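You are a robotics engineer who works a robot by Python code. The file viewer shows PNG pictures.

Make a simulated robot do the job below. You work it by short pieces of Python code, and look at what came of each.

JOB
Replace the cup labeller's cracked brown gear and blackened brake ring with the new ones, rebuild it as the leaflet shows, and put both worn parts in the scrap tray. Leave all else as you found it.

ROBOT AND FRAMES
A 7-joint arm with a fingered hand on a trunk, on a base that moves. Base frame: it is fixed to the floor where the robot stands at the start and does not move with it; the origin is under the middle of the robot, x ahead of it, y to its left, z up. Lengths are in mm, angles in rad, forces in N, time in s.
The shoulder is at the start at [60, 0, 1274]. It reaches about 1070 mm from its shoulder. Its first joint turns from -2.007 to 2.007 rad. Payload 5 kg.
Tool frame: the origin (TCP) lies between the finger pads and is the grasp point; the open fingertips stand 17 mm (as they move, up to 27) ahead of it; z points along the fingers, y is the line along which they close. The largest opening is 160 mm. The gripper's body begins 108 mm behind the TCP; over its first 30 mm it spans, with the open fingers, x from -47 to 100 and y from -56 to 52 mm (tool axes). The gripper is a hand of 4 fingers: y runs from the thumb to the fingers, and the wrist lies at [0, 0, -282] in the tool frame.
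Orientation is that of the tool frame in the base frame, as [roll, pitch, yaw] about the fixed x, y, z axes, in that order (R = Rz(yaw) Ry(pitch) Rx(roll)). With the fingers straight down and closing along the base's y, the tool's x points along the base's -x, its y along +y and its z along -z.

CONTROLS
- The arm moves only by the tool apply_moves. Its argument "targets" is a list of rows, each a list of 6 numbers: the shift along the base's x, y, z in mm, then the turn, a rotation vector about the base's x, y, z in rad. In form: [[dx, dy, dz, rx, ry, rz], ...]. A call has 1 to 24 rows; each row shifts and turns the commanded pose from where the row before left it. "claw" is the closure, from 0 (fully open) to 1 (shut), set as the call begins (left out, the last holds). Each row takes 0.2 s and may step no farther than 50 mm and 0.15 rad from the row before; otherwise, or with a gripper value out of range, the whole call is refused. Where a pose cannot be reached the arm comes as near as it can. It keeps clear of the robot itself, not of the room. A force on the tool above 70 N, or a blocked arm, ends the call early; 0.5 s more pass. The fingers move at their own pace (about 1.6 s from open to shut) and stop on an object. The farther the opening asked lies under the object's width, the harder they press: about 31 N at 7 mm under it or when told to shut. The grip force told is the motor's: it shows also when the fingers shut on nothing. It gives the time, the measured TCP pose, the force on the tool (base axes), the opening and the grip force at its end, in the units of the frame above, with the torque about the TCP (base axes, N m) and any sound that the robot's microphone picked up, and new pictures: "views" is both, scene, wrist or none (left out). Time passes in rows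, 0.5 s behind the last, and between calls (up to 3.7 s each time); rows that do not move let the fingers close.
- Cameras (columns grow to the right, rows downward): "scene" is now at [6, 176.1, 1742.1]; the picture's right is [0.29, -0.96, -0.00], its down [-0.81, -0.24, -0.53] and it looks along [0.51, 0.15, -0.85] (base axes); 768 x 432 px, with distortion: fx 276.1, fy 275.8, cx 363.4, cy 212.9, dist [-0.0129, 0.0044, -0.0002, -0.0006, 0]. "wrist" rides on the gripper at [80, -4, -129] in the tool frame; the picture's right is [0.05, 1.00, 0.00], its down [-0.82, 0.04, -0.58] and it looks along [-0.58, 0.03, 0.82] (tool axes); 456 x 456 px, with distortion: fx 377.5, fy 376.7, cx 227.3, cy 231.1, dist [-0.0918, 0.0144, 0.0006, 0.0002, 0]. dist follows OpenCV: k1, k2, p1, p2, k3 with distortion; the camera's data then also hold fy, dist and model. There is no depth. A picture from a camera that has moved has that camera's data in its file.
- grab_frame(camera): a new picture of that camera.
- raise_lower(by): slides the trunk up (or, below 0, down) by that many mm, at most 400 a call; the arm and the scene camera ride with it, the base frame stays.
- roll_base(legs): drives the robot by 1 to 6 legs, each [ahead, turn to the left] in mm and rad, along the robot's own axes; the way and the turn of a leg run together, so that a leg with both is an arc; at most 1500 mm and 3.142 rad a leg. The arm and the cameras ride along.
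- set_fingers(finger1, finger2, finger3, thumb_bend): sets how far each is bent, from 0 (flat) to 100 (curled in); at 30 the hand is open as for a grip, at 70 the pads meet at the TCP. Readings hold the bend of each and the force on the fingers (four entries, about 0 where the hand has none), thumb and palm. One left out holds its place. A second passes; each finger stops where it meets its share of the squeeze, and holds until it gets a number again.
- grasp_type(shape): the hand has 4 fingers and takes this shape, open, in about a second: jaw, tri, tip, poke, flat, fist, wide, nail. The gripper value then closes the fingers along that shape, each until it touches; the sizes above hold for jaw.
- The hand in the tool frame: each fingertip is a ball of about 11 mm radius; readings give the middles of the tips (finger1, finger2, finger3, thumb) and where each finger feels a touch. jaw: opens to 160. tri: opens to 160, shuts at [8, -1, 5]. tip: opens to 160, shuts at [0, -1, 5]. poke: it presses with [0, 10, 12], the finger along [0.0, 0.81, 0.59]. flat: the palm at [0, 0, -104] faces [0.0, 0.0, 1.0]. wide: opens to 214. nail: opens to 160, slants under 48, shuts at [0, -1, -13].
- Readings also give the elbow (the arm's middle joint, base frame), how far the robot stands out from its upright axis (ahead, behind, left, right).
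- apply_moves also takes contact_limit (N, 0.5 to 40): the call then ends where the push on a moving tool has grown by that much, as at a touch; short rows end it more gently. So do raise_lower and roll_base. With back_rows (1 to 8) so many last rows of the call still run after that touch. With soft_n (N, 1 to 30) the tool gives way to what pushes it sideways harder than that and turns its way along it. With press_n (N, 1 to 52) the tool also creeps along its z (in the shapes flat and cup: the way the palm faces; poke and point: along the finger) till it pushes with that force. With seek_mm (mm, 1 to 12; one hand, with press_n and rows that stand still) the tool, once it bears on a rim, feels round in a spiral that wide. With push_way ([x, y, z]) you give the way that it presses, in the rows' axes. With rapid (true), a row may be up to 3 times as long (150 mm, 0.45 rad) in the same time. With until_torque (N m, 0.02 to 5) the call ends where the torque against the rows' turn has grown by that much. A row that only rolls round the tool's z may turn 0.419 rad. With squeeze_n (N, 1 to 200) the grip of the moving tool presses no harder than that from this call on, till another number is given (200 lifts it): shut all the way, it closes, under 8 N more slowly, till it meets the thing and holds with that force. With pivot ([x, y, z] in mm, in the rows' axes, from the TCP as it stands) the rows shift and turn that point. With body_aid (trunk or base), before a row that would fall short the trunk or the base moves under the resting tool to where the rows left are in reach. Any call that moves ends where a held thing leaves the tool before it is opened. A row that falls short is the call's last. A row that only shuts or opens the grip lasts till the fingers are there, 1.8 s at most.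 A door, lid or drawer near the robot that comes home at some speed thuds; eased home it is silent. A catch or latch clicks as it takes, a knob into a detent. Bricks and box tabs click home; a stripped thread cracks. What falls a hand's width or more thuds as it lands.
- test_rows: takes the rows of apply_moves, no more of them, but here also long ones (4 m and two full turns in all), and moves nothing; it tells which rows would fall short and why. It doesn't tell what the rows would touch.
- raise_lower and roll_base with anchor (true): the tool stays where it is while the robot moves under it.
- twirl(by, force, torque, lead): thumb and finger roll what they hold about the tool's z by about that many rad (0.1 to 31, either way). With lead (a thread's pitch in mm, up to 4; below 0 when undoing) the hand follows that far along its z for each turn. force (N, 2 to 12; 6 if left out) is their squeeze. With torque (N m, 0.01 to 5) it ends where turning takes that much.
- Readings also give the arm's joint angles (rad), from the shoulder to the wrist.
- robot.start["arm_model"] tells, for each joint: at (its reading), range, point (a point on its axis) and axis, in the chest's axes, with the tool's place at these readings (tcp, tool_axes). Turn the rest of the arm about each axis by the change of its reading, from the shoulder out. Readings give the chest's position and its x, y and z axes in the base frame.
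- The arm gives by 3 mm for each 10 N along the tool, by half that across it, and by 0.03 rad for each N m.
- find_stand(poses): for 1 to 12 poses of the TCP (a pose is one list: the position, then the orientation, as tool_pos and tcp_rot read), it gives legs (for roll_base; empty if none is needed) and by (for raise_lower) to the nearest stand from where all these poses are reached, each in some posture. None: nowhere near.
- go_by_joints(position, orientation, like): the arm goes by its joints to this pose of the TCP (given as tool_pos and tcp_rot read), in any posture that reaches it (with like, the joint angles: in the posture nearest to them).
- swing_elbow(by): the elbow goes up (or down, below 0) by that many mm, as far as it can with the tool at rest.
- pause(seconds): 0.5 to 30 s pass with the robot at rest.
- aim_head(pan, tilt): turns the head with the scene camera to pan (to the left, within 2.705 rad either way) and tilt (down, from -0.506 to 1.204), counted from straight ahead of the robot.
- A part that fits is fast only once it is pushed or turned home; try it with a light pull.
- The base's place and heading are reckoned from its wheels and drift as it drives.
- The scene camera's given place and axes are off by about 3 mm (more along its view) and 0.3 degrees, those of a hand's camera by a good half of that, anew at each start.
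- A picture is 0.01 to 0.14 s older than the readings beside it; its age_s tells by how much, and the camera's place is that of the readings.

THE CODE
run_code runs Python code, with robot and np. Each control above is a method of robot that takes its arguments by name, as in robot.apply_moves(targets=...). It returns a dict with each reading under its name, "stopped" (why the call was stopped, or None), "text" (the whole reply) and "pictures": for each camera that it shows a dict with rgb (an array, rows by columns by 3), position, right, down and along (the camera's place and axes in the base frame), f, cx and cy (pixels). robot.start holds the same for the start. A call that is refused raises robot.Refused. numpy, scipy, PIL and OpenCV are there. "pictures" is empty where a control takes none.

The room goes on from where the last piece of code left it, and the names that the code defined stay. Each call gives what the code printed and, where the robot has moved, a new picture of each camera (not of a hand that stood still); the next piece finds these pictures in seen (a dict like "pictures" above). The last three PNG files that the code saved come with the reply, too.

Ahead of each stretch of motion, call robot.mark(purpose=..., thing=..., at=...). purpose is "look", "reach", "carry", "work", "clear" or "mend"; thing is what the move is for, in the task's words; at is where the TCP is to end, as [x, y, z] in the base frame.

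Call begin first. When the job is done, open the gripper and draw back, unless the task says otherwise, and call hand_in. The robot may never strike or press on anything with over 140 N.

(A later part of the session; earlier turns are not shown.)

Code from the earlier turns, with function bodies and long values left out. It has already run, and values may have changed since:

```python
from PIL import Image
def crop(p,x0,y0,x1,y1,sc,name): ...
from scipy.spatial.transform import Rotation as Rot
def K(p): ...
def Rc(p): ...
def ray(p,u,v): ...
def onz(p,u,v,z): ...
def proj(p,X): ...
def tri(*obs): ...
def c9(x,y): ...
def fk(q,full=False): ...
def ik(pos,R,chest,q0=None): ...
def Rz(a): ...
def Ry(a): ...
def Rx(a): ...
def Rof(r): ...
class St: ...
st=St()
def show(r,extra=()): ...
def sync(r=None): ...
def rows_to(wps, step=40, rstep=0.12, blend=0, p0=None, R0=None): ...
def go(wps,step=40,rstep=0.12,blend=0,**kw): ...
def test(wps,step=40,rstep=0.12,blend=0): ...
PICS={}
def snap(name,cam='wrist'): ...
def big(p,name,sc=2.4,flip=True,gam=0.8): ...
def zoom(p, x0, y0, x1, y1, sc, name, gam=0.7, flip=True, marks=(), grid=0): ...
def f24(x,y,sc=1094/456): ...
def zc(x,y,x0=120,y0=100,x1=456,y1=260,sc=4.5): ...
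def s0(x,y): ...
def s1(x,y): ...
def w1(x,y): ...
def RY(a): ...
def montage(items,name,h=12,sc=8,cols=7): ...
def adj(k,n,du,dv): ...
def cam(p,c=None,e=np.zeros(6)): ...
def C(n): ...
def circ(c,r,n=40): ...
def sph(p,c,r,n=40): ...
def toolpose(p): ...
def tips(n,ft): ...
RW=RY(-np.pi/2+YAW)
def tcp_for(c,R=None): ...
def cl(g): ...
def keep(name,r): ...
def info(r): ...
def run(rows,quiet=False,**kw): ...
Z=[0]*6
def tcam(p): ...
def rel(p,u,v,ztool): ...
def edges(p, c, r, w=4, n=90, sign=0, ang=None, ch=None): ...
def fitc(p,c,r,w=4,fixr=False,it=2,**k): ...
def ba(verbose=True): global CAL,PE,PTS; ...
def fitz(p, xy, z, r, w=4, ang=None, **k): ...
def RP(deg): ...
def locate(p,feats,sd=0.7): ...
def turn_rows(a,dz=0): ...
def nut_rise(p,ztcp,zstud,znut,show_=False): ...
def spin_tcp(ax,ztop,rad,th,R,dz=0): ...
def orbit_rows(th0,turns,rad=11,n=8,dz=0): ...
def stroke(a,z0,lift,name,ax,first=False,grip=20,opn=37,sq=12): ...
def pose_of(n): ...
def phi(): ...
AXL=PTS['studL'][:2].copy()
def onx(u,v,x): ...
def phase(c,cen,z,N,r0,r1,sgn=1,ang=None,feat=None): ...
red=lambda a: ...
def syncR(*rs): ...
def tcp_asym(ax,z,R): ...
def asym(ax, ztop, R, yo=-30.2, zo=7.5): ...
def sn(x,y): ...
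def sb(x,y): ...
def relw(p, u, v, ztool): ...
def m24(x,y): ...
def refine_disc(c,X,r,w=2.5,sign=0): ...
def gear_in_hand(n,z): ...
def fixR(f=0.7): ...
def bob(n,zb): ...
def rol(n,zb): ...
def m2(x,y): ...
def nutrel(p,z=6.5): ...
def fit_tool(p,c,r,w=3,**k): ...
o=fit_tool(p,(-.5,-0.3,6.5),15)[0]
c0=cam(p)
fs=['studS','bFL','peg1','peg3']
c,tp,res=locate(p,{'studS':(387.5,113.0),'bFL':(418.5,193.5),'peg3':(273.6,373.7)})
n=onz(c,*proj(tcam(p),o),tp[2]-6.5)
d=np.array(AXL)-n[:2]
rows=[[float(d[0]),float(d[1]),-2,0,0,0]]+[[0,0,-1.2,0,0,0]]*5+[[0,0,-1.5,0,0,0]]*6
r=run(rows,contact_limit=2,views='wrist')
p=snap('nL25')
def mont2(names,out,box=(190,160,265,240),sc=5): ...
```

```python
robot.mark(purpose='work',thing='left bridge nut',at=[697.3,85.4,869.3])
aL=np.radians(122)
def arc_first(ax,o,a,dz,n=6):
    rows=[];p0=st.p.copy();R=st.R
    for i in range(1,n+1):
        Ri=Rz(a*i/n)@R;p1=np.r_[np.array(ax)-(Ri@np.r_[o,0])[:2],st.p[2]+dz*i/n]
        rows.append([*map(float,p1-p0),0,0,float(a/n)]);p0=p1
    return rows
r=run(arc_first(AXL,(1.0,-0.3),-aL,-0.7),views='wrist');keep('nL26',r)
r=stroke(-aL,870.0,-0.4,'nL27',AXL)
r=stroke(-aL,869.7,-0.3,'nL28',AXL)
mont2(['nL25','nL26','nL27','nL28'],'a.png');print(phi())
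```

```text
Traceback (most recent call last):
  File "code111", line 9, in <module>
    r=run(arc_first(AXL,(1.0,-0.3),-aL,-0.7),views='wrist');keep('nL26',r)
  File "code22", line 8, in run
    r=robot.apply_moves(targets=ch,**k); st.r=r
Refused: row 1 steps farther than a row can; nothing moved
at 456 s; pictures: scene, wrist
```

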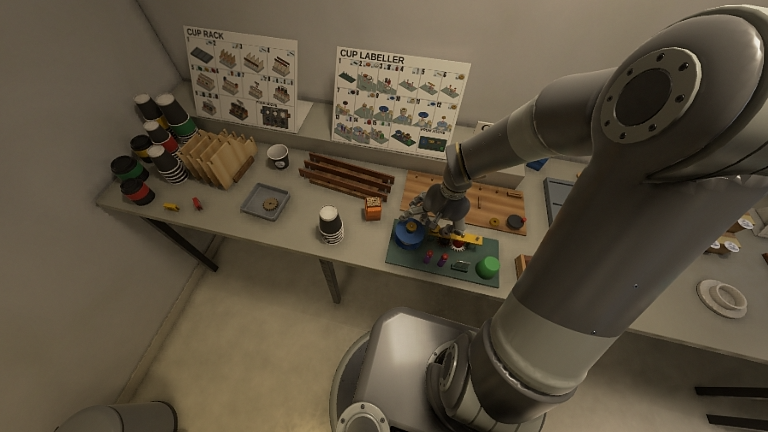

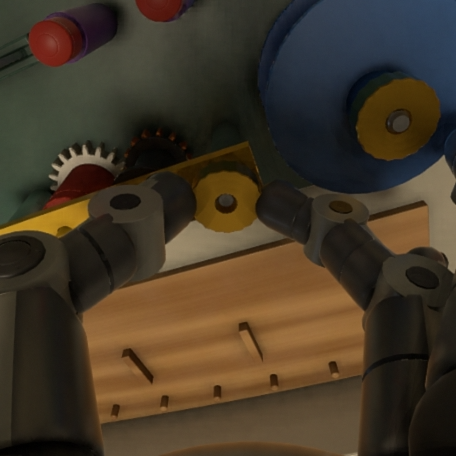

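```python
def arc_first(ax,o,a,dz):
    n=int(np.ceil((abs(a)-0.14)/0.41));fr=np.r_[0.14/abs(a),0.14/abs(a)+(1-0.14/abs(a))*np.arange(1,n+1)/n]
    rows=[];p0=st.p.copy();R=st.R;f0=0
    for f in fr:
        Ri=Rz(a*f)@R;p1=np.r_[np.array(ax)-(Ri@np.r_[o,0])[:2],st.p[2]+dz*f]
        rows.append([*map(float,p1-p0),0,0,float(a*(f-f0))]);p0=p1;f0=f
    return rows
rows=arc_first(AXL,(1.0,-0.3),-aL,-0.7);print(np.round(rows,2))
r=run(rows,views='wrist');keep('nL26',r)
r=stroke(-aL,870.0,-0.4,'nL27',AXL)
r=stroke(-aL,869.7,-0.3,'nL28',AXL)
mont2(['nL25','nL26','nL27','nL28'],'a.png');print(phi())
```

```text
[[ 1.24 -2.22 -0.05  0.    0.   -0.14]
 [-0.15 -0.38 -0.13  0.    0.   -0.4 ]
 [-0.29 -0.29 -0.13  0.    0.   -0.4 ]
 [-0.38 -0.16 -0.13  0.    0.   -0.4 ]
 [-0.41  0.   -0.13  0.    0.   -0.4 ]
 [-0.38  0.16 -0.13  0.    0.   -0.4 ]]
t 457.1 pos [696.8, 83.7, 872.0] rot [3.136, 0.0, 0.67] F [1.3, 3.7, -2.4] M [0.03, 0.01, 0.03] gap 25.7 gf 11.6 stop None
   q [-0.333, 0.321, -0.131, 2.274, -0.091, 0.634, 0.887] ff [0.0, 9.8, 0.0, 0.0, 11.2, 0.0]
   | touch: [-, [-0.2, 15.1, 5.8], -, [0.8, -15.5, 3.3]]
   | joints allow a turn about the tool's z of: [3.84, -4.712]
   tips [[30.7, 94.6, 5.2], [-0.9, 21.7, 6.3], [-29.8, 94.5, 3.5], [0.0, -24.8, 3.9]] cmd [696.7  84.5 870.3]
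   campose [696.   86.  872.2]
nL27 t 462.7 [697.3  85.4 869.6] [697.5  85.  870.5] [0.3, 3.7, -0.1] 0.05 25.4 9.8 ['touch: [-, [0.0, 14.1, 6.9], -, [-0.3, -15.1, 3.7]]'] None
nL28 t 467.8 [697.3  85.4 869.4] [697.6  84.3 870.8] [1.3, 2.3, -0.1] 0.05 25.6 9.1 ['touch: [-, [0.0, 14.8, 6.2], -, [-0.4, -15.1, 4.7]]'] None
-54.00000000000006
at 468 s; pictures: scene, wrist, a.png
```

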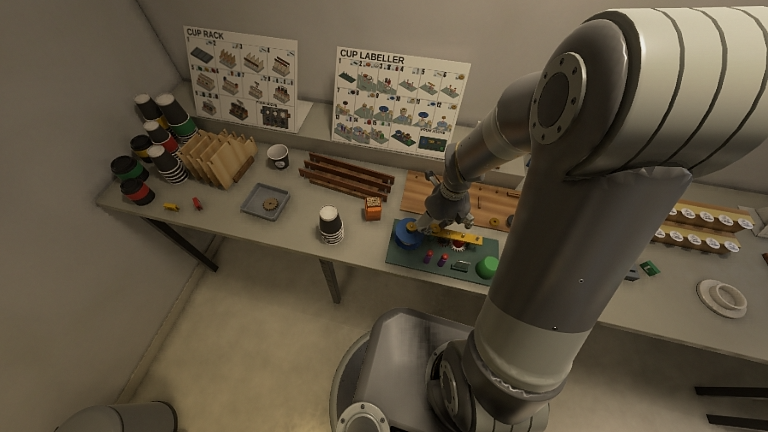

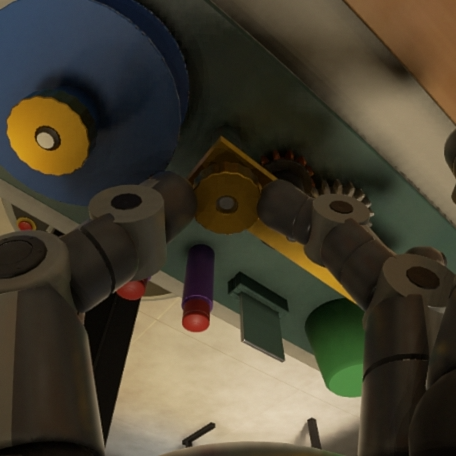

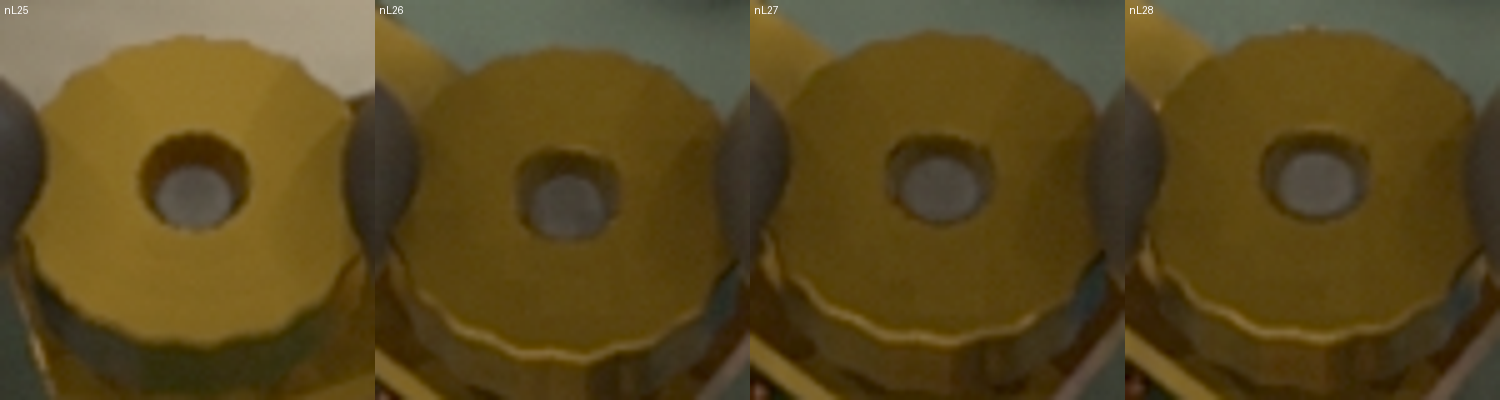

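```python
names=[]
for i in range(29,35):
    r=stroke(-aL,869.2,-0.2,'nL%d'%i,AXL);names.append('nL%d'%i)
    if r['stopped'] or r['moment'][2]>0.1: break
mont2(['nL28']+names+['nL3'],'a.png');print(phi())
```

```text
nL29 t 473.0 [697.3  85.4 869. ] [697.3  85.  870.4] [1.0, 2.2, -0.6] 0.02 26.5 9.5 ['touch: [-, [-0.1, 13.9, 5.6], -, [-0.1, -14.9, 3.9]]'] None
nL30 t 478.2 [697.3  85.4 869. ] [696.7  85.3 870.5] [0.7, 3.2, 0.6] 0.03 25.0 9.9 ['touch: [-, [-0.3, 13.2, 6.4], -, [0.3, -15.3, 5.5]]'] None
nL31 t 483.3 [697.3  85.4 869. ] [697.   84.8 869.3] [-0.1, 3.3, -0.2] 0.05 26.1 8.8 ['touch: [-, [-0.2, 14.0, 5.8], -, [0.1, -15.1, 5.1]]'] None
nL32 t 488.4 [697.3  85.4 869. ] [696.9  84.8 869.9] [0.2, 4.3, 0.4] 0.06 25.8 9.1 ['touch: [-, [0.1, 14.1, 6.5], -, [-0.3, -14.8, 6.0]]'] None
nL33 t 493.5 [697.3  85.4 869. ] [696.9  84.9 869.7] [-0.8, 2.8, -0.2] 0.03 24.0 9.3 ['touch: [-, [-0.4, 14.5, 6.1], -, [-0.5, -14.9, 5.6]]'] None
nL34 t 498.8 [697.3  85.4 869. ] [696.8  85.2 870.5] [0.5, 2.9, -0.4] -0.01 24.2 9.5 ['touch: [-, [-0.5, 14.2, 6.4], -, [0.0, -15.2, 6.2]]'] None
-54.00000000000006
at 499 s; pictures: scene, wrist, a.png
```

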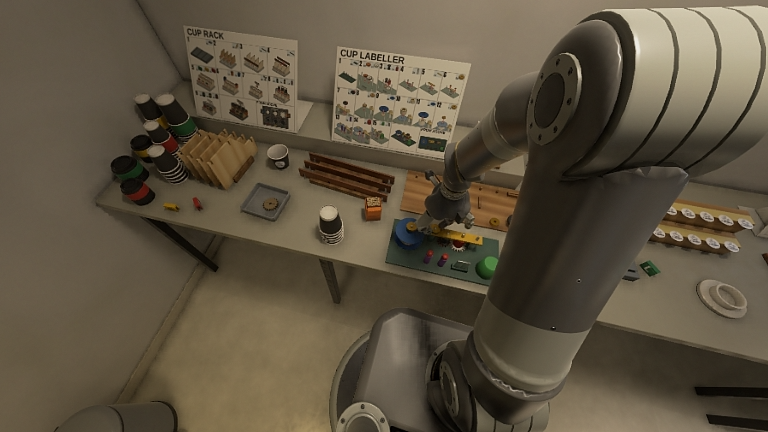

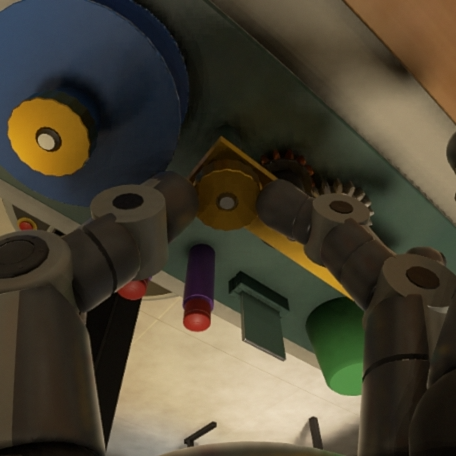

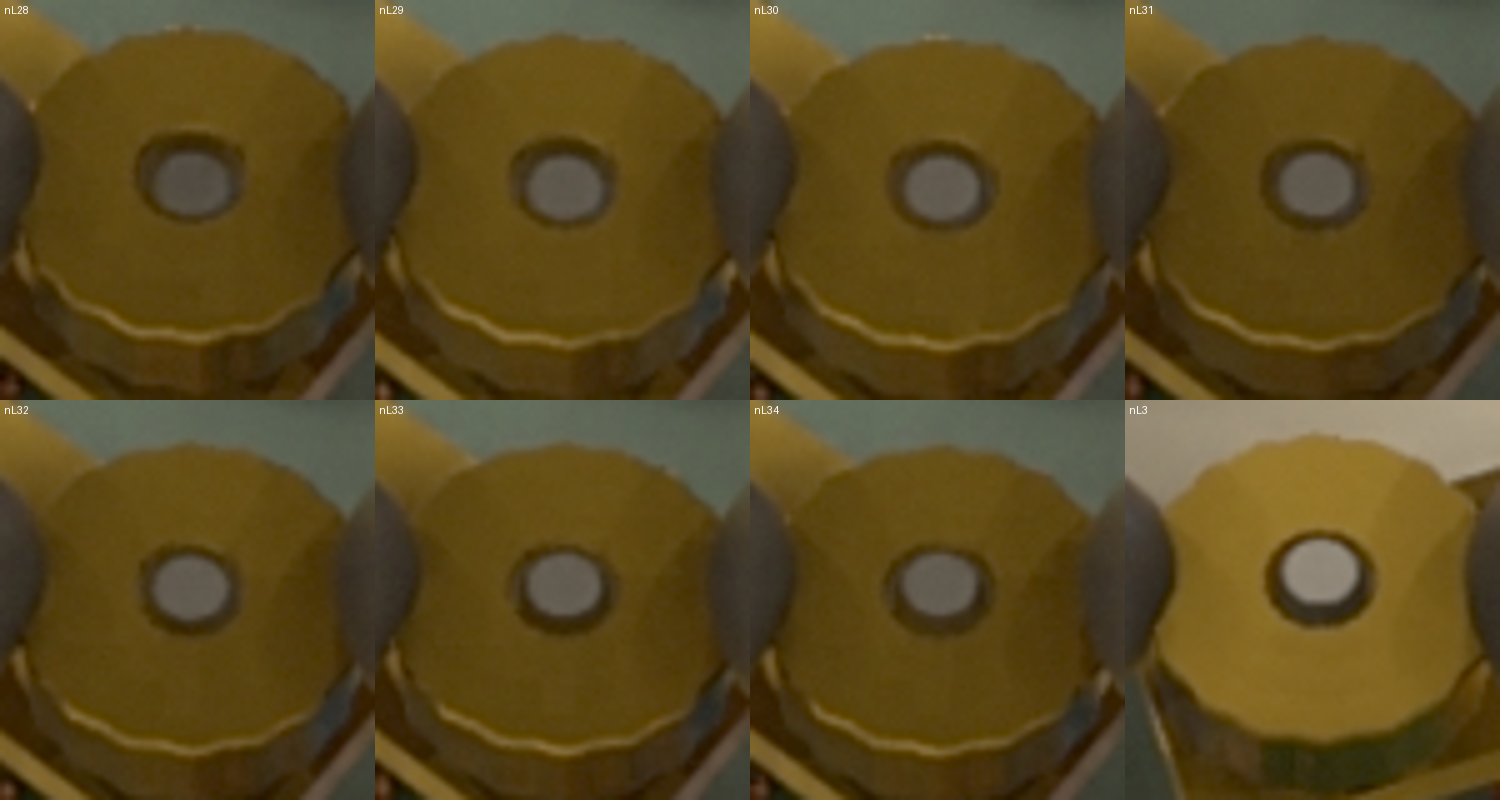

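```python
names=[]
for i in range(35,37):
    r=stroke(-aL,868.9,-0.3,'nL%d'%i,AXL,sq=14);names.append('nL%d'%i)
    if r['stopped'] or r['moment'][2]>0.1: break
mont2(['nL34']+names+['nL1','nL2','nL3','nR1','nR3'],'a.png');print(phi())
```

```text
nL35 t 504.0 [697.3  85.4 868.6] [696.9  84.4 870.2] [1.0, 3.7, 0.2] 0.01 24.4 10.9 ['touch: [-, [0.0, 13.8, 7.1], -, [0.5, -14.8, 6.9]]'] None
nL36 t 509.1 [697.3  85.4 868.6] [697.6  84.4 870.9] [2.3, 1.0, 1.0] -0.01 25.1 11.1 ['touch: [-, [-0.1, 13.8, 8.3], -, [-0.3, -14.5, 8.3]]'] None
-54.00000000000006
at 509 s; pictures: scene, wrist, a.png
```

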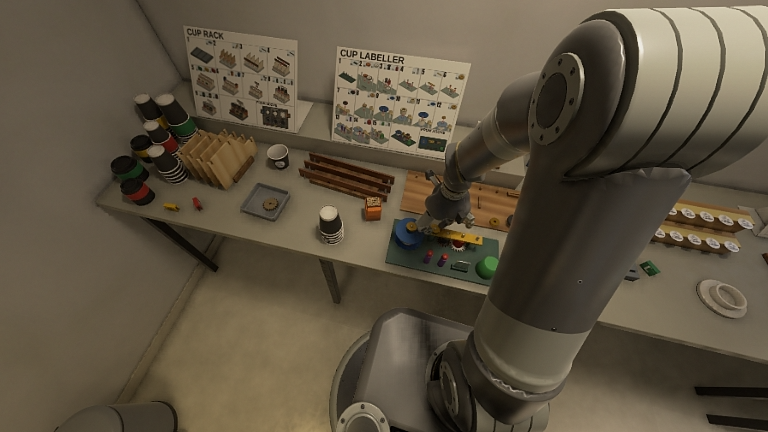

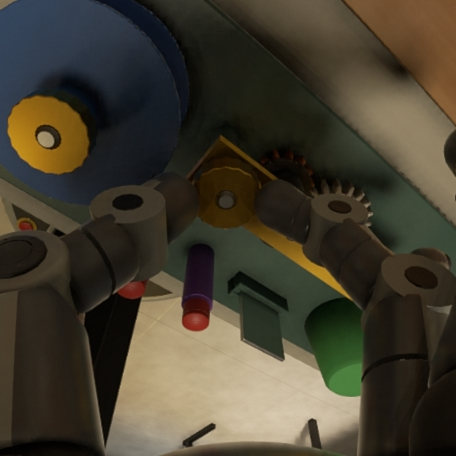

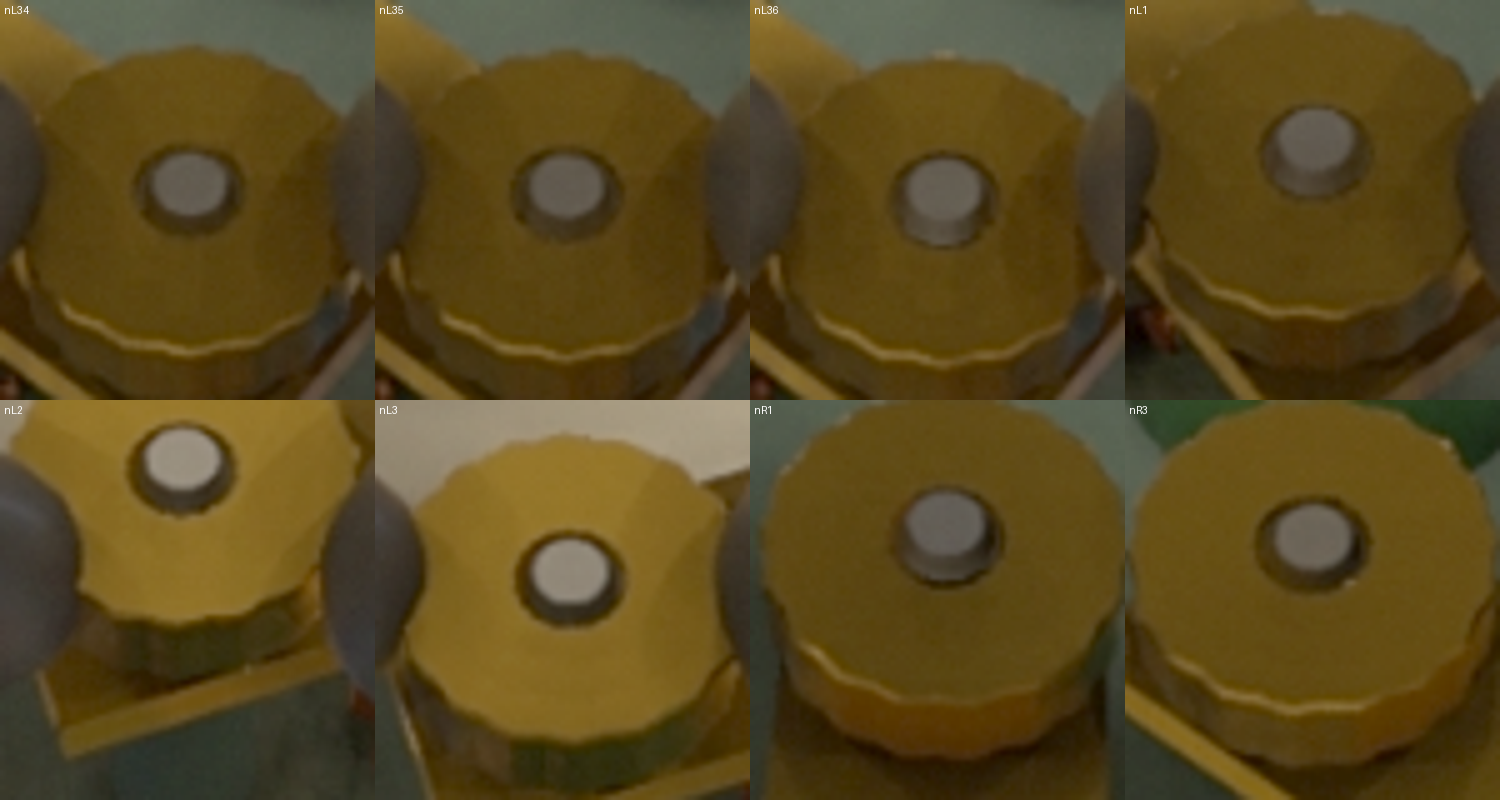

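```python
def tighten(ax,z,name,lo=-33,hi=33,sq=24,tq=0.15,n=8):
    f=phi();rows=[Z]
    if f<lo-1: rows+=turn_rows(np.radians(lo-f));f=lo
    a=np.radians(hi-f);m=max(len(turn_rows(a)),3);d=np.r_[ax,z]-st.p
    rows+=[[*map(float,d/(m+1)),0,0,float(a/m)]]*m+[[*map(float,d/(m+1)),0,0,0]]
    r=run(rows,claw=cl(37),quiet=True)
    if r['stopped']: show(r);return r
    r=run([Z],claw=cl(18),squeeze_n=sq,views='wrist',quiet=True);keep(name+'a',r);show(r)
    a=np.radians(lo-hi)
    r=run([[0,0,-0.03,0,0,float(a/n)]]*n,until_torque=tq,views='wrist');keep(name,r)
    return r
r=tighten(AXL,865.3,'nL37');mont2(['nL1','nL37a','nL37'],'a.png',box=(185,165,270,250));print(phi())
```

```text
t 513.3 pos [697.0, 84.3, 866.2] rot [3.133, 0.001, 2.202] F [2.0, 2.6, 0.3] M [0.0, -0.03, -0.03] gap 24.6 gf 23.9 stop None
   q [-0.044, 0.332, 0.182, 2.279, -0.269, 0.613, -0.478] ff [0.0, 22.1, 0.0, 0.0, 19.2, 0.1]
   | mean force: [0.79, 0.83, 0.02]
   | touch: [-, [0.7, 16.2, 6.2], -, [0.1, -13.1, 3.6]]
   | joints allow a turn about the tool's z of: [5.411, -3.142]
t 515.3 pos [696.7, 84.9, 866.2] rot [3.14, 0.0, 1.044] F [-0.5, 4.6, -0.2] M [0.01, -0.03, 0.02] gap 23.9 gf 22.4 stop None
   q [-0.284, 0.332, -0.079, 2.276, -0.11, 0.62, 0.534] ff [0.0, 20.2, 0.0, 0.1, 21.9, 0.0]
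   | touch: [-, [0.9, 14.3, 5.3], -, [0.0, -13.4, 4.1]]
   | joints allow a turn about the tool's z of: [4.189, -4.363]
   tips [[29.6, 94.6, 4.1], [-0.6, 22.3, 5.4], [-29.5, 94.7, 4.5], [-0.6, -24.3, 4.3]] cmd [697.3  85.4 865.1]
   campose [696.6  85.3 866.9]
-33.0
at 515 s; pictures: scene, wrist, a.png
```

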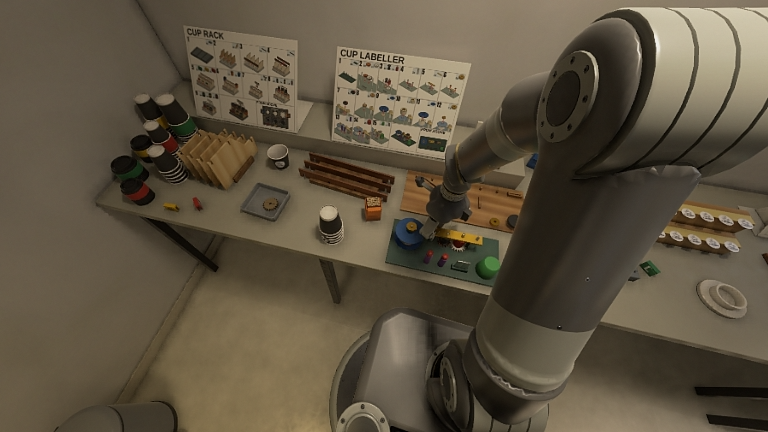

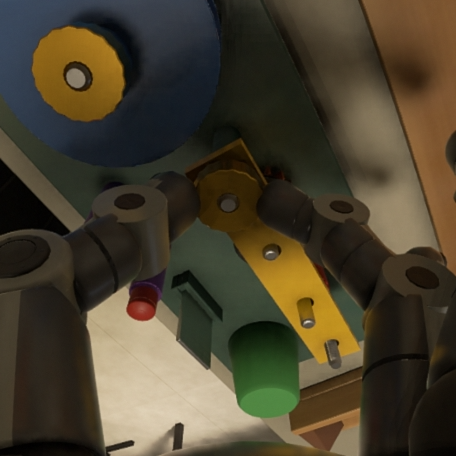

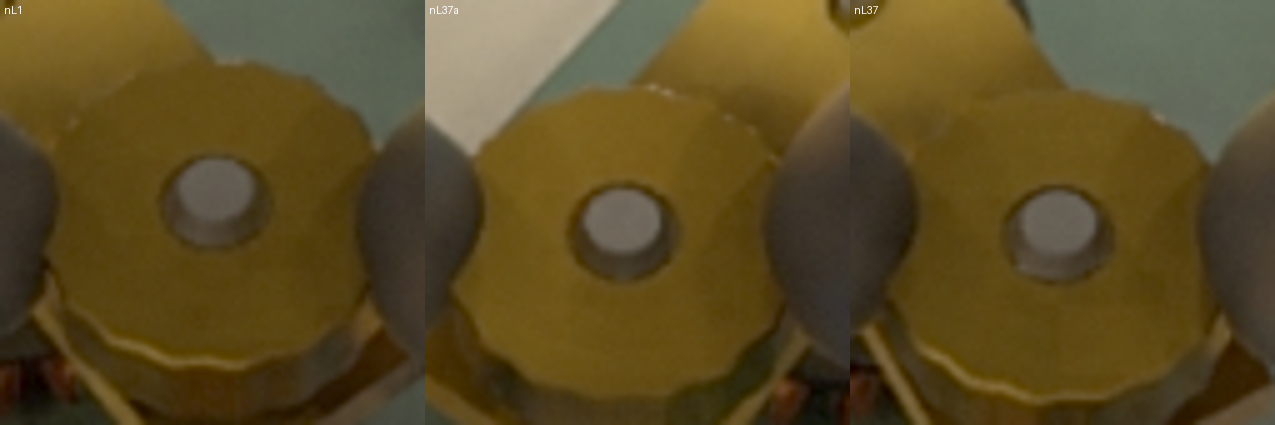

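```python
r=tighten(AXL,865.0,'nL38',lo=-35,hi=35);mont2(['nL1','nL38a','nL38'],'a.png',box=(185,165,270,250));print(phi())
```

```text
t 518.8 pos [696.8, 83.2, 867.7] rot [3.137, 0.001, 2.23] F [2.1, 1.2, 0.0] M [0.02, -0.03, -0.03] gap 24.9 gf 23.7 stop None
   q [-0.042, 0.333, 0.185, 2.276, -0.276, 0.62, -0.501] ff [0.0, 22.2, 0.0, 0.0, 20.2, 0.0]
   | mean force: [0.96, 0.26, -0.13]
   | touch: [-, [1.7, 15.2, 5.8], -, [-1.0, -14.0, 4.3]]
   | joints allow a turn about the tool's z of: [5.411, -3.142]
t 520.8 pos [696.4, 84.8, 867.4] rot [3.141, -0.001, 1.01] F [-1.8, 3.0, 0.2] M [-0.02, 0.01, 0.07] gap 24.5 gf 24.3 stop None
   q [-0.291, 0.332, -0.086, 2.274, -0.105, 0.623, 0.564] ff [0.1, 20.5, 0.0, 0.1, 23.3, 0.0]
   | touch: [-, [0.0, 14.4, 5.8], -, [-1.6, -14.6, 5.0]]
   | joints allow a turn about the tool's z of: [4.189, -4.363]
   tips [[30.3, 94.1, 4.9], [0.0, 21.6, 6.2], [-29.6, 95.1, 4.6], [-0.1, -23.0, 3.2]] cmd [697.3  85.4 864.8]
   campose [695.1  85.7 868.2]
-34.99999999999999
at 521 s; pictures: scene, wrist, a.png
```

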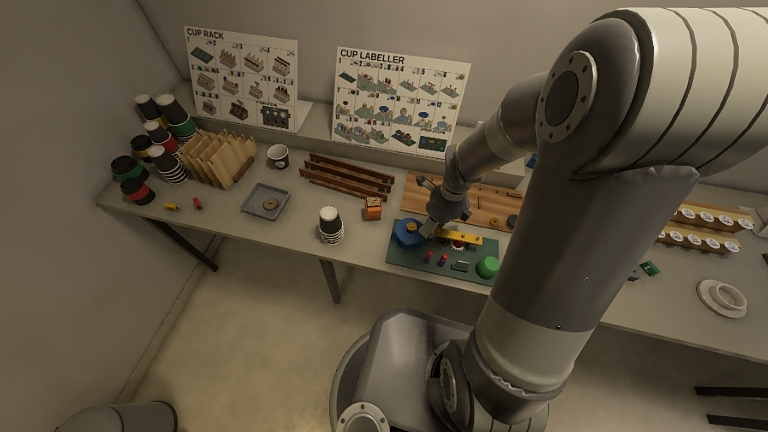

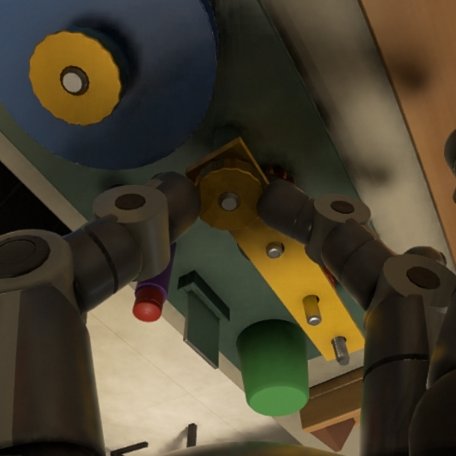

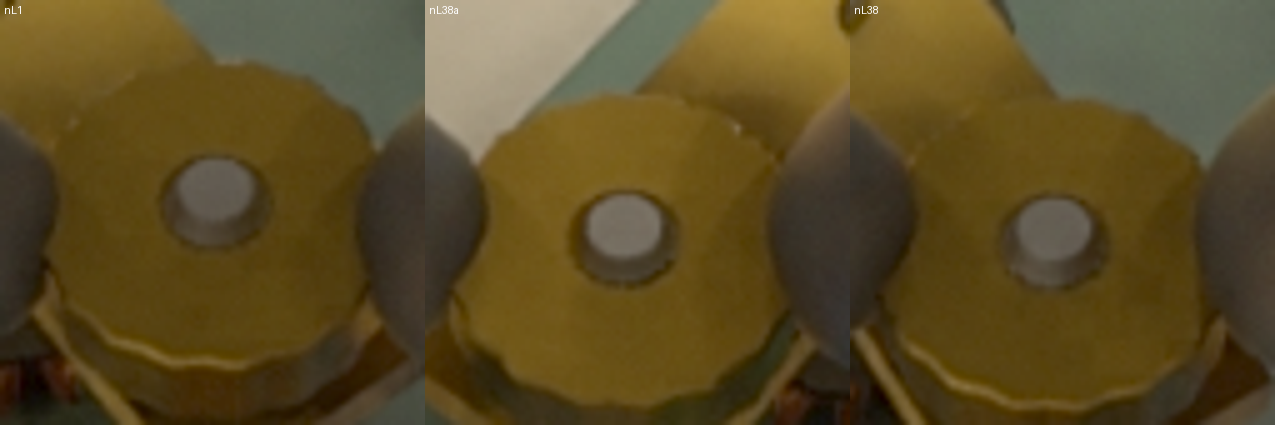

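```python
from scipy.ndimage import map_coordinates
def unwrap(p,z,name=None,r0=12,r1=18):
    tc=tcam(p);c,r,_,_=fitc(tc,(0.5,-0.3,z),15,3)
    th=np.radians(np.arange(0,360,0.5));rr=np.arange(r0,r1,0.1)
    X=np.array([[c[0]+r_*np.cos(t),c[1]+r_*np.sin(t),z] for r_ in rr for t in th]);uv=proj(tc,X)
    im=np.stack([map_coordinates(p['rgb'][:,:,k].astype(float),[uv[:,1],uv[:,0]],order=3) for k in range(3)],-1).reshape(len(rr),len(th),3)
    return np.clip(255*(np.clip(im,0,255)/255)**0.55,0,255).astype(np.uint8)
U=np.vstack([unwrap(PICS[k],5.5) for k in ['nL37a','nL37','nL38a','nL38']])
Image.fromarray(U).resize((1440,720),Image.BICUBIC).save('a.png')
```

```text
at 521 s; pictures: a.png
```

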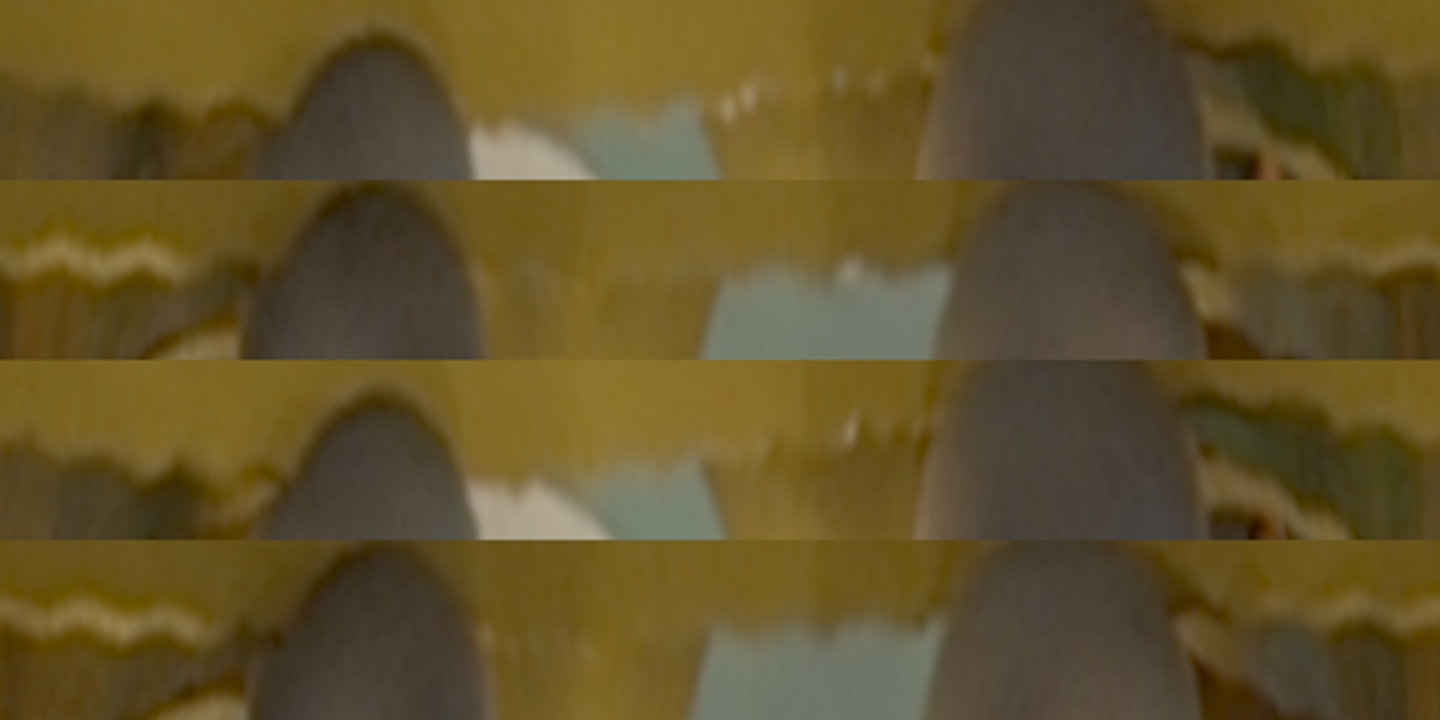

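```python
r=tighten(AXL,863.8,'nL39',lo=-35,hi=15,sq=26,tq=0.17,n=12);print(phi())
U=np.vstack([unwrap(PICS[k],4.5) for k in ['nL39a','nL39']])
Image.fromarray(U).resize((1440,360),Image.BICUBIC).save('a.png')
```

```text
t 524.6 pos [696.4, 84.6, 867.8] rot [3.137, 0.002, 1.887] F [1.3, 0.5, 0.1] M [-0.02, 0.01, 0.03] gap 26.7 gf 26.4 stop None
   q [-0.115, 0.332, 0.106, 2.278, -0.23, 0.616, -0.195] ff [0.1, 22.8, 0.0, 0.1, 21.0, 0.1]
   | mean force: [0.7, 0.29, -0.04]
   | touch: [-, [-0.9, 15.8, 6.5], -, [0.6, -13.8, 4.2]]
   | joints allow a turn about the tool's z of: [5.061, -3.491]
t 527.7 pos [695.6, 83.8, 867.5] rot [-3.14, 0.003, 1.02] F [-2.7, -0.5, 0.1] M [0.0, 0.05, 0.26] gap 26.7 gf 26.2 stop None
   q [-0.293, 0.333, -0.087, 2.272, -0.11, 0.628, 0.557] ff [0.0, 21.4, 0.1, 0.0, 25.8, 0.0]
   | touch: [-, [0.8, 16.4, 6.1], -, [2.0, -13.9, 4.9]]
   | joints allow a turn about the tool's z of: [4.189, -4.363]
   tips [[29.7, 105.2, 1.0], [-0.4, 22.6, 5.4], [-30.3, 95.0, 5.7], [-0.3, -23.1, 2.7]] cmd [697.3  85.4 863.4]
   campose [694.6  84.1 867.2]
-34.99999999999999
at 528 s; pictures: scene, wrist, a.png
```

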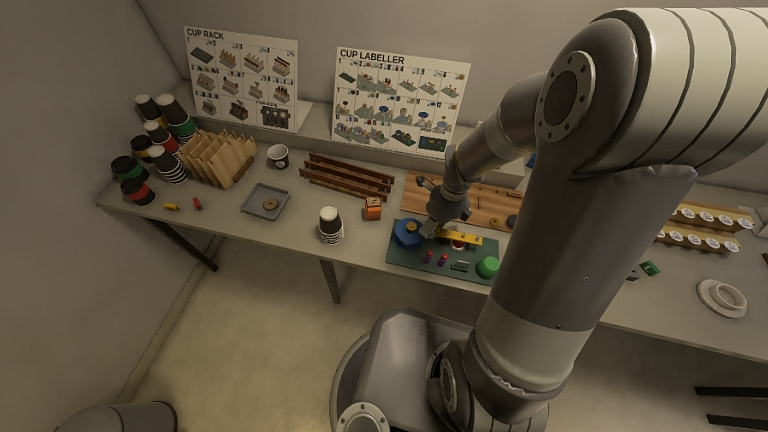

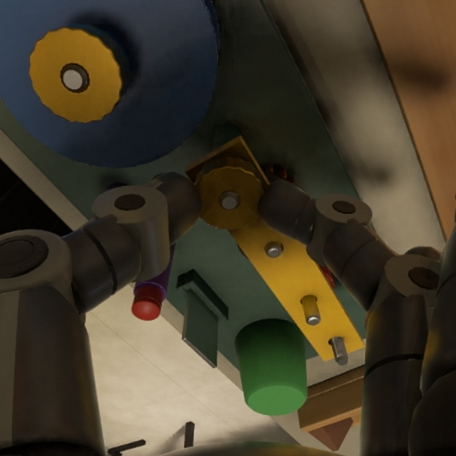

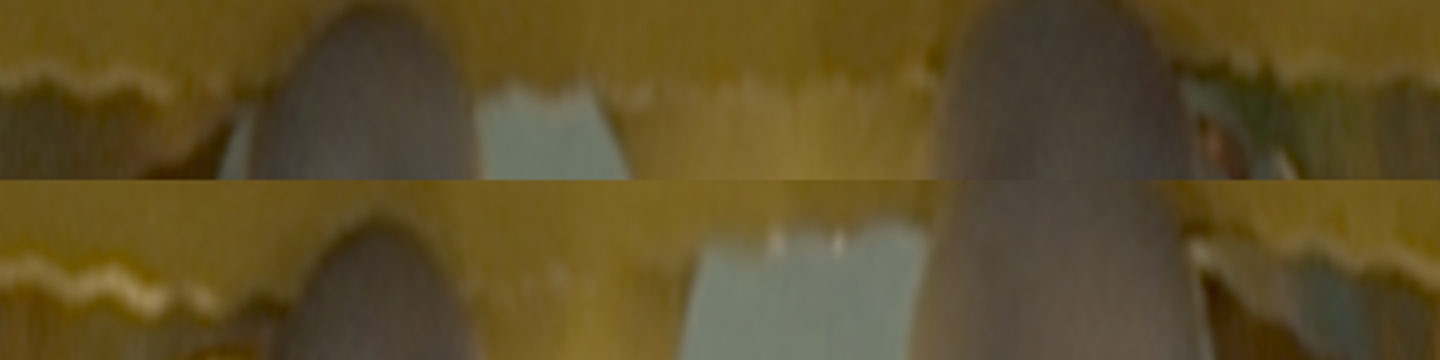

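```python
st.p=np.array([696.3,84.6,867.2])
robot.mark(purpose='clear',thing='left bridge nut',at=[700,82,892])
r=run([Z,[0,0,3,0,0,0],[0,0,10,0,0,0]],claw=cl(41),quiet=True);show(r);print(st.p,st.m)
robot.mark(purpose='reach',thing='right bridge nut',at=[819,-108,806.5])
r=go([((705,78,900),None),((815,-95,895),RW),((819.5,-108,860),RW),((819.5,-108,826),RW)],step=36,rstep=0.13,blend=30,views='wrist');keep('nR23',r);big(PICS['nR23'],'a.png',2.0)
p=snap('nR24');c=cam(p);print(fitc(c,(819,-108,801),15),toolpose(p)[0]);syncR(r)
```

```text
t 530.3 pos [696.5, 85.1, 879.2] rot [-3.14, 0.004, 1.015] F [0.4, -0.1, -0.9] M [-0.02, 0.03, -0.02] gap 43.9 gf 0.1 stop None
   q [-0.298, 0.305, -0.093, 2.265, -0.126, 0.665, 0.559] ff [0.1, 0.1, 0.0, 0.1, 0.1, 0.0]
   | joints allow a turn about the tool's z of: [4.189, -4.363]
[696.3  84.6 880.2] [696.5  85.1 879.2]
t 532.8 pos [822.8, -108.1, 826.4] rot [3.135, -0.001, 1.623] F [-0.8, 1.3, -0.2] M [-0.01, -0.03, -0.03] gap 43.7 gf 0.0 stop None
   q [0.211, 0.634, 0.003, 1.88, -0.187, 0.723, -0.445] ff [0.0, 0.1, 0.1, 0.0, 0.0, 0.0]
   | joints allow a turn about the tool's z of: [5.061, -3.142]
   tips [[29.7, 124.5, -15.4], [-0.6, 30.7, 5.7], [-30.0, 124.9, -14.8], [-0.9, -34.5, 4.2]] cmd [ 819.5 -108.   826. ]
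   campose [ 821.5 -107.9  826.8]
(array([ 819.35, -110.03,  801.  ]), np.float64(15.34), 0.14, 88) [ 821.53 -107.86  826.79]
R err [0.0005, -0.007, -0.0012]
at 533 s; pictures: scene, wrist, a.png
```

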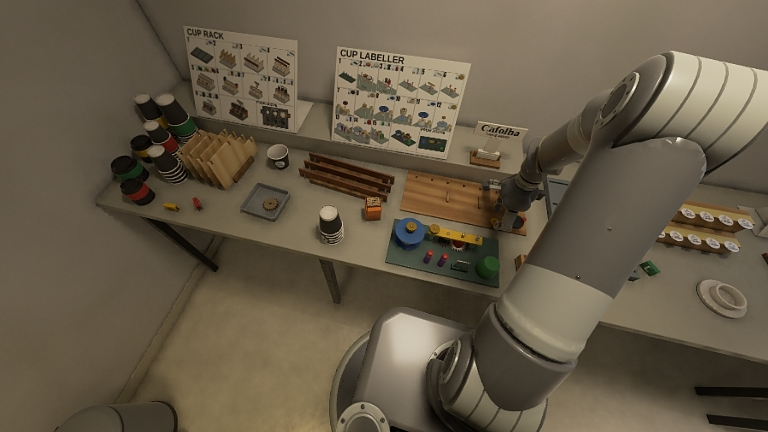

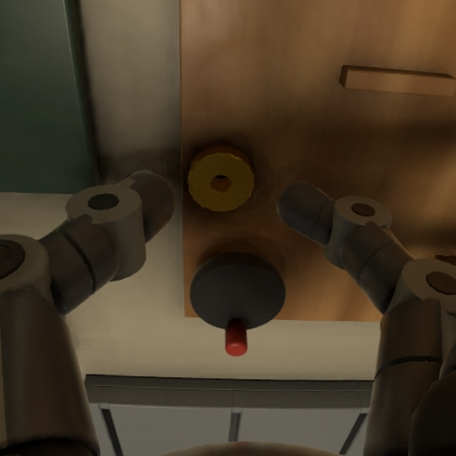

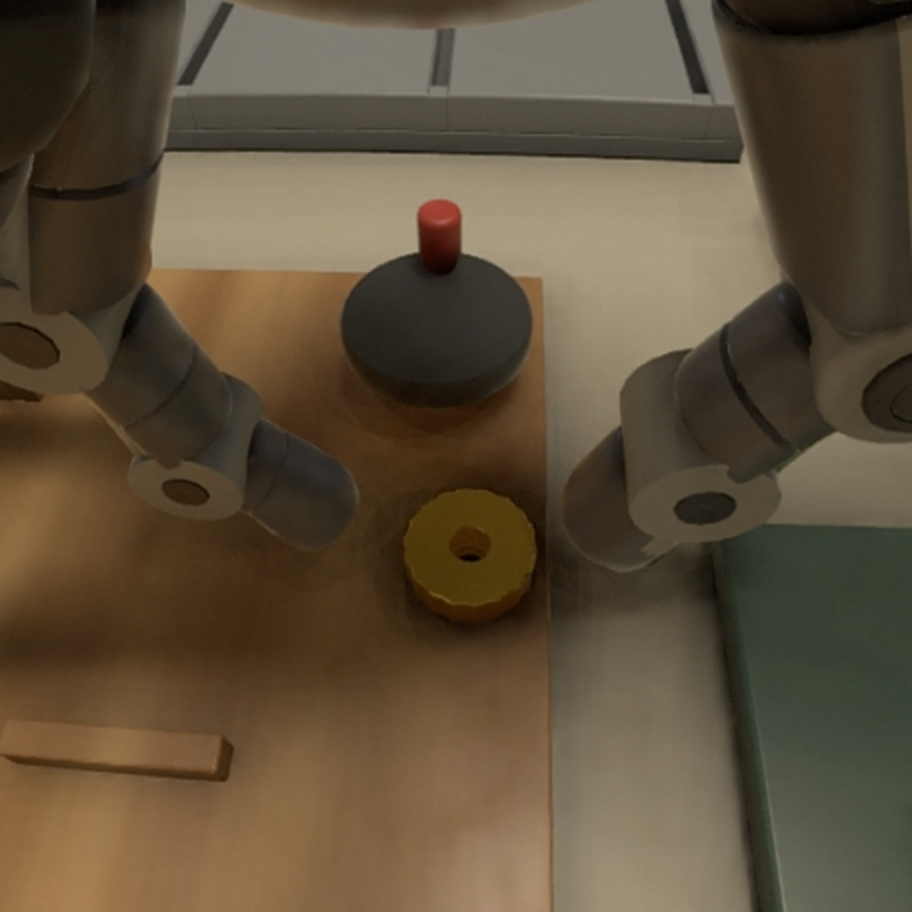

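```python
st.p=np.array([821.8,-108,826.5]);fixR()
o=fit_tool(p,(-0.5,-2,22.6),15);print(o)
d=st.R@np.r_[o[0][0]-0.2,o[0][1]+0.6,0];print(d)
rv=Rot.from_matrix(RW@st.R.T).as_rotvec()
rows=[[float(d[0]),float(d[1]),-4,*map(float,rv)],[0,0,-6,0,0,0],[0,0,-5,0,0,0],[0,0,-2.2,0,0,0],[0,0,-1.2,0,0,0]]
r=run(rows,contact_limit=3,views='wrist');keep('nR25',r);big(PICS['nR25'],'a.png',2.0);print(fit_tool(PICS['nR25'],(0,-0.6,4.2),15))
```

```text
R err [0.0005, -0.007, -0.0012]
(array([-0.35, -2.51, 22.6 ]), np.float64(15.02), 0.15, 88)
[-1.88 -0.65 -0.01]
t 534.1 pos [818.8, -108.2, 806.9] rot [-3.141, 0.004, 1.623] F [0.2, 0.6, -0.3] M [0.0, 0.0, -0.01] gap 43.7 gf 0.0 stop None
   q [0.209, 0.668, 0.0, 1.88, -0.182, 0.689, -0.433] ff [0.1, 0.0, 0.1, 0.1, 0.1, 0.0]
   | joints allow a turn about the tool's z of: [4.887, -3.142]
   tips [[29.7, 124.5, -15.4], [-0.6, 30.7, 5.7], [-30.0, 124.9, -14.8], [-0.9, -34.5, 4.2]] cmd [ 819.9 -108.6  808.1]
   campose [ 818.6 -108.2  806.9]
(array([0.29, 0.21, 4.2 ]), np.float64(14.97), 0.13, 82)
at 534 s; pictures: scene, wrist, a.png
```

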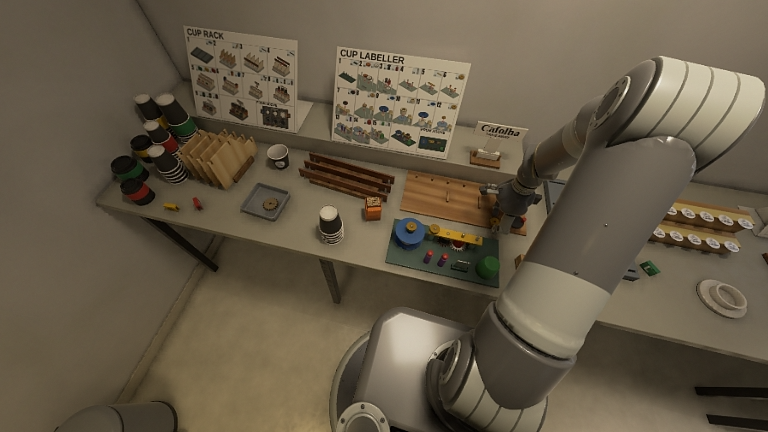

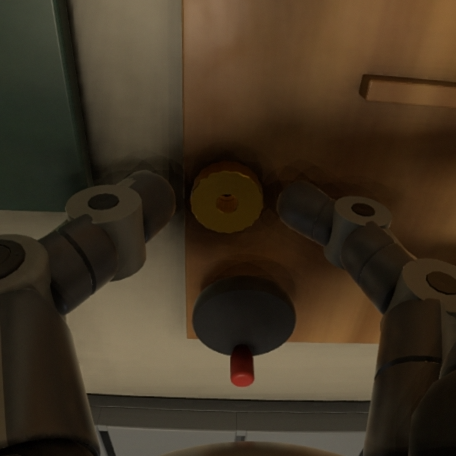

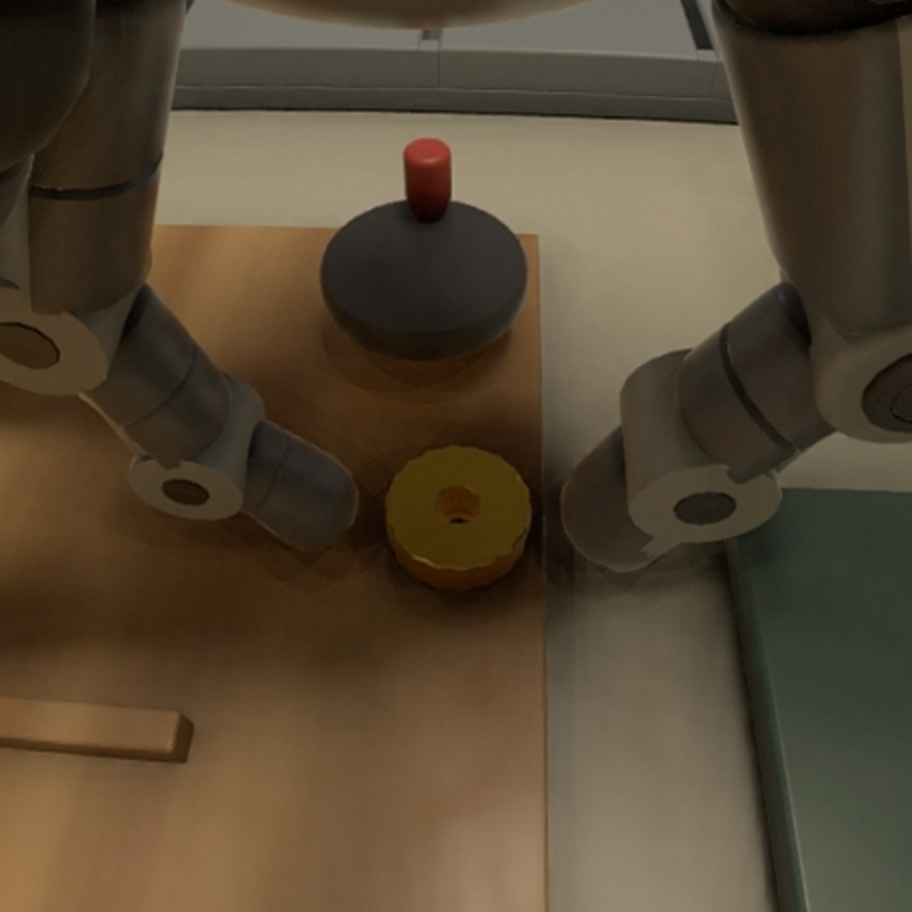

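```python
st.p=st.p+np.array([-0.7,0.3,-0.7])
r=run([[0.5,0,-0.6,0,0,0]],claw=cl(20),squeeze_n=12,quiet=True)
r=run([Z],quiet=True);show(r)
assert 24<r['finger_gap']<29
robot.mark(purpose='carry',thing='right bridge nut',at=[703.6,-41.3,871])
R59=RP(59)
r=go([(st.p+[0,0,25],None),((800,-100,895),RP(15)),((703.6,-41.3,904),R59),((703.6,-41.3,886),R59)],step=26,rstep=0.13,blend=30,views='wrist');keep('nR26',r)
p=snap('nR27');big(p,'a.png',2.0);big(PICS['nR19'],'b.png',2.0);print(fit_tool(p,(0,-0.6,3.8),15));syncR(r)
```

```text
t 536.2 pos [819.9, -108.7, 807.4] rot [-3.141, 0.004, 1.623] F [0.0, 0.1, -0.6] M [-0.02, 0.0, 0.05] gap 26.5 gf 11.6 stop None
   q [0.209, 0.67, 0.0, 1.88, -0.182, 0.688, -0.431] ff [0.0, 10.8, 0.1, 0.0, 10.8, 0.1]
   | mean force: [-0.02, 0.1, 0.67]
   | touch: [-, [-0.3, 14.3, 6.1], -, [0.2, -14.7, 3.9]]
   | joints allow a turn about the tool's z of: [4.887, -3.142]
t 538.9 pos [703.2, -40.5, 885.9] rot [-3.139, 0.004, 2.652] F [0.6, -0.5, -0.6] M [-0.01, 0.0, -0.01] gap 26.4 gf 12.5 stop None
   q [0.333, 0.297, 0.251, 2.269, -0.311, 0.681, -1.236] ff [0.0, 10.5, 0.0, 0.1, 10.4, 0.0]
   | touch: [-, [0.4, 13.6, 7.2], -, [-0.4, -15.3, 5.3]]
   | joints allow a turn about the tool's z of: [6.283, -2.269]
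   tips [[30.5, 97.6, 3.7], [-1.0, 20.9, 5.1], [-30.8, 105.9, 0.0], [0.0, -24.9, 3.8]] cmd [703.6 -41.3 886. ]
   campose [702.6 -41.2 885. ]
(array([ 0.14, -0.29,  3.8 ]), np.float64(14.56), 0.14, 72)
R err [-0.0039, -0.0023, -0.0011]
at 539 s; pictures: scene, wrist, a.png, b.png
```

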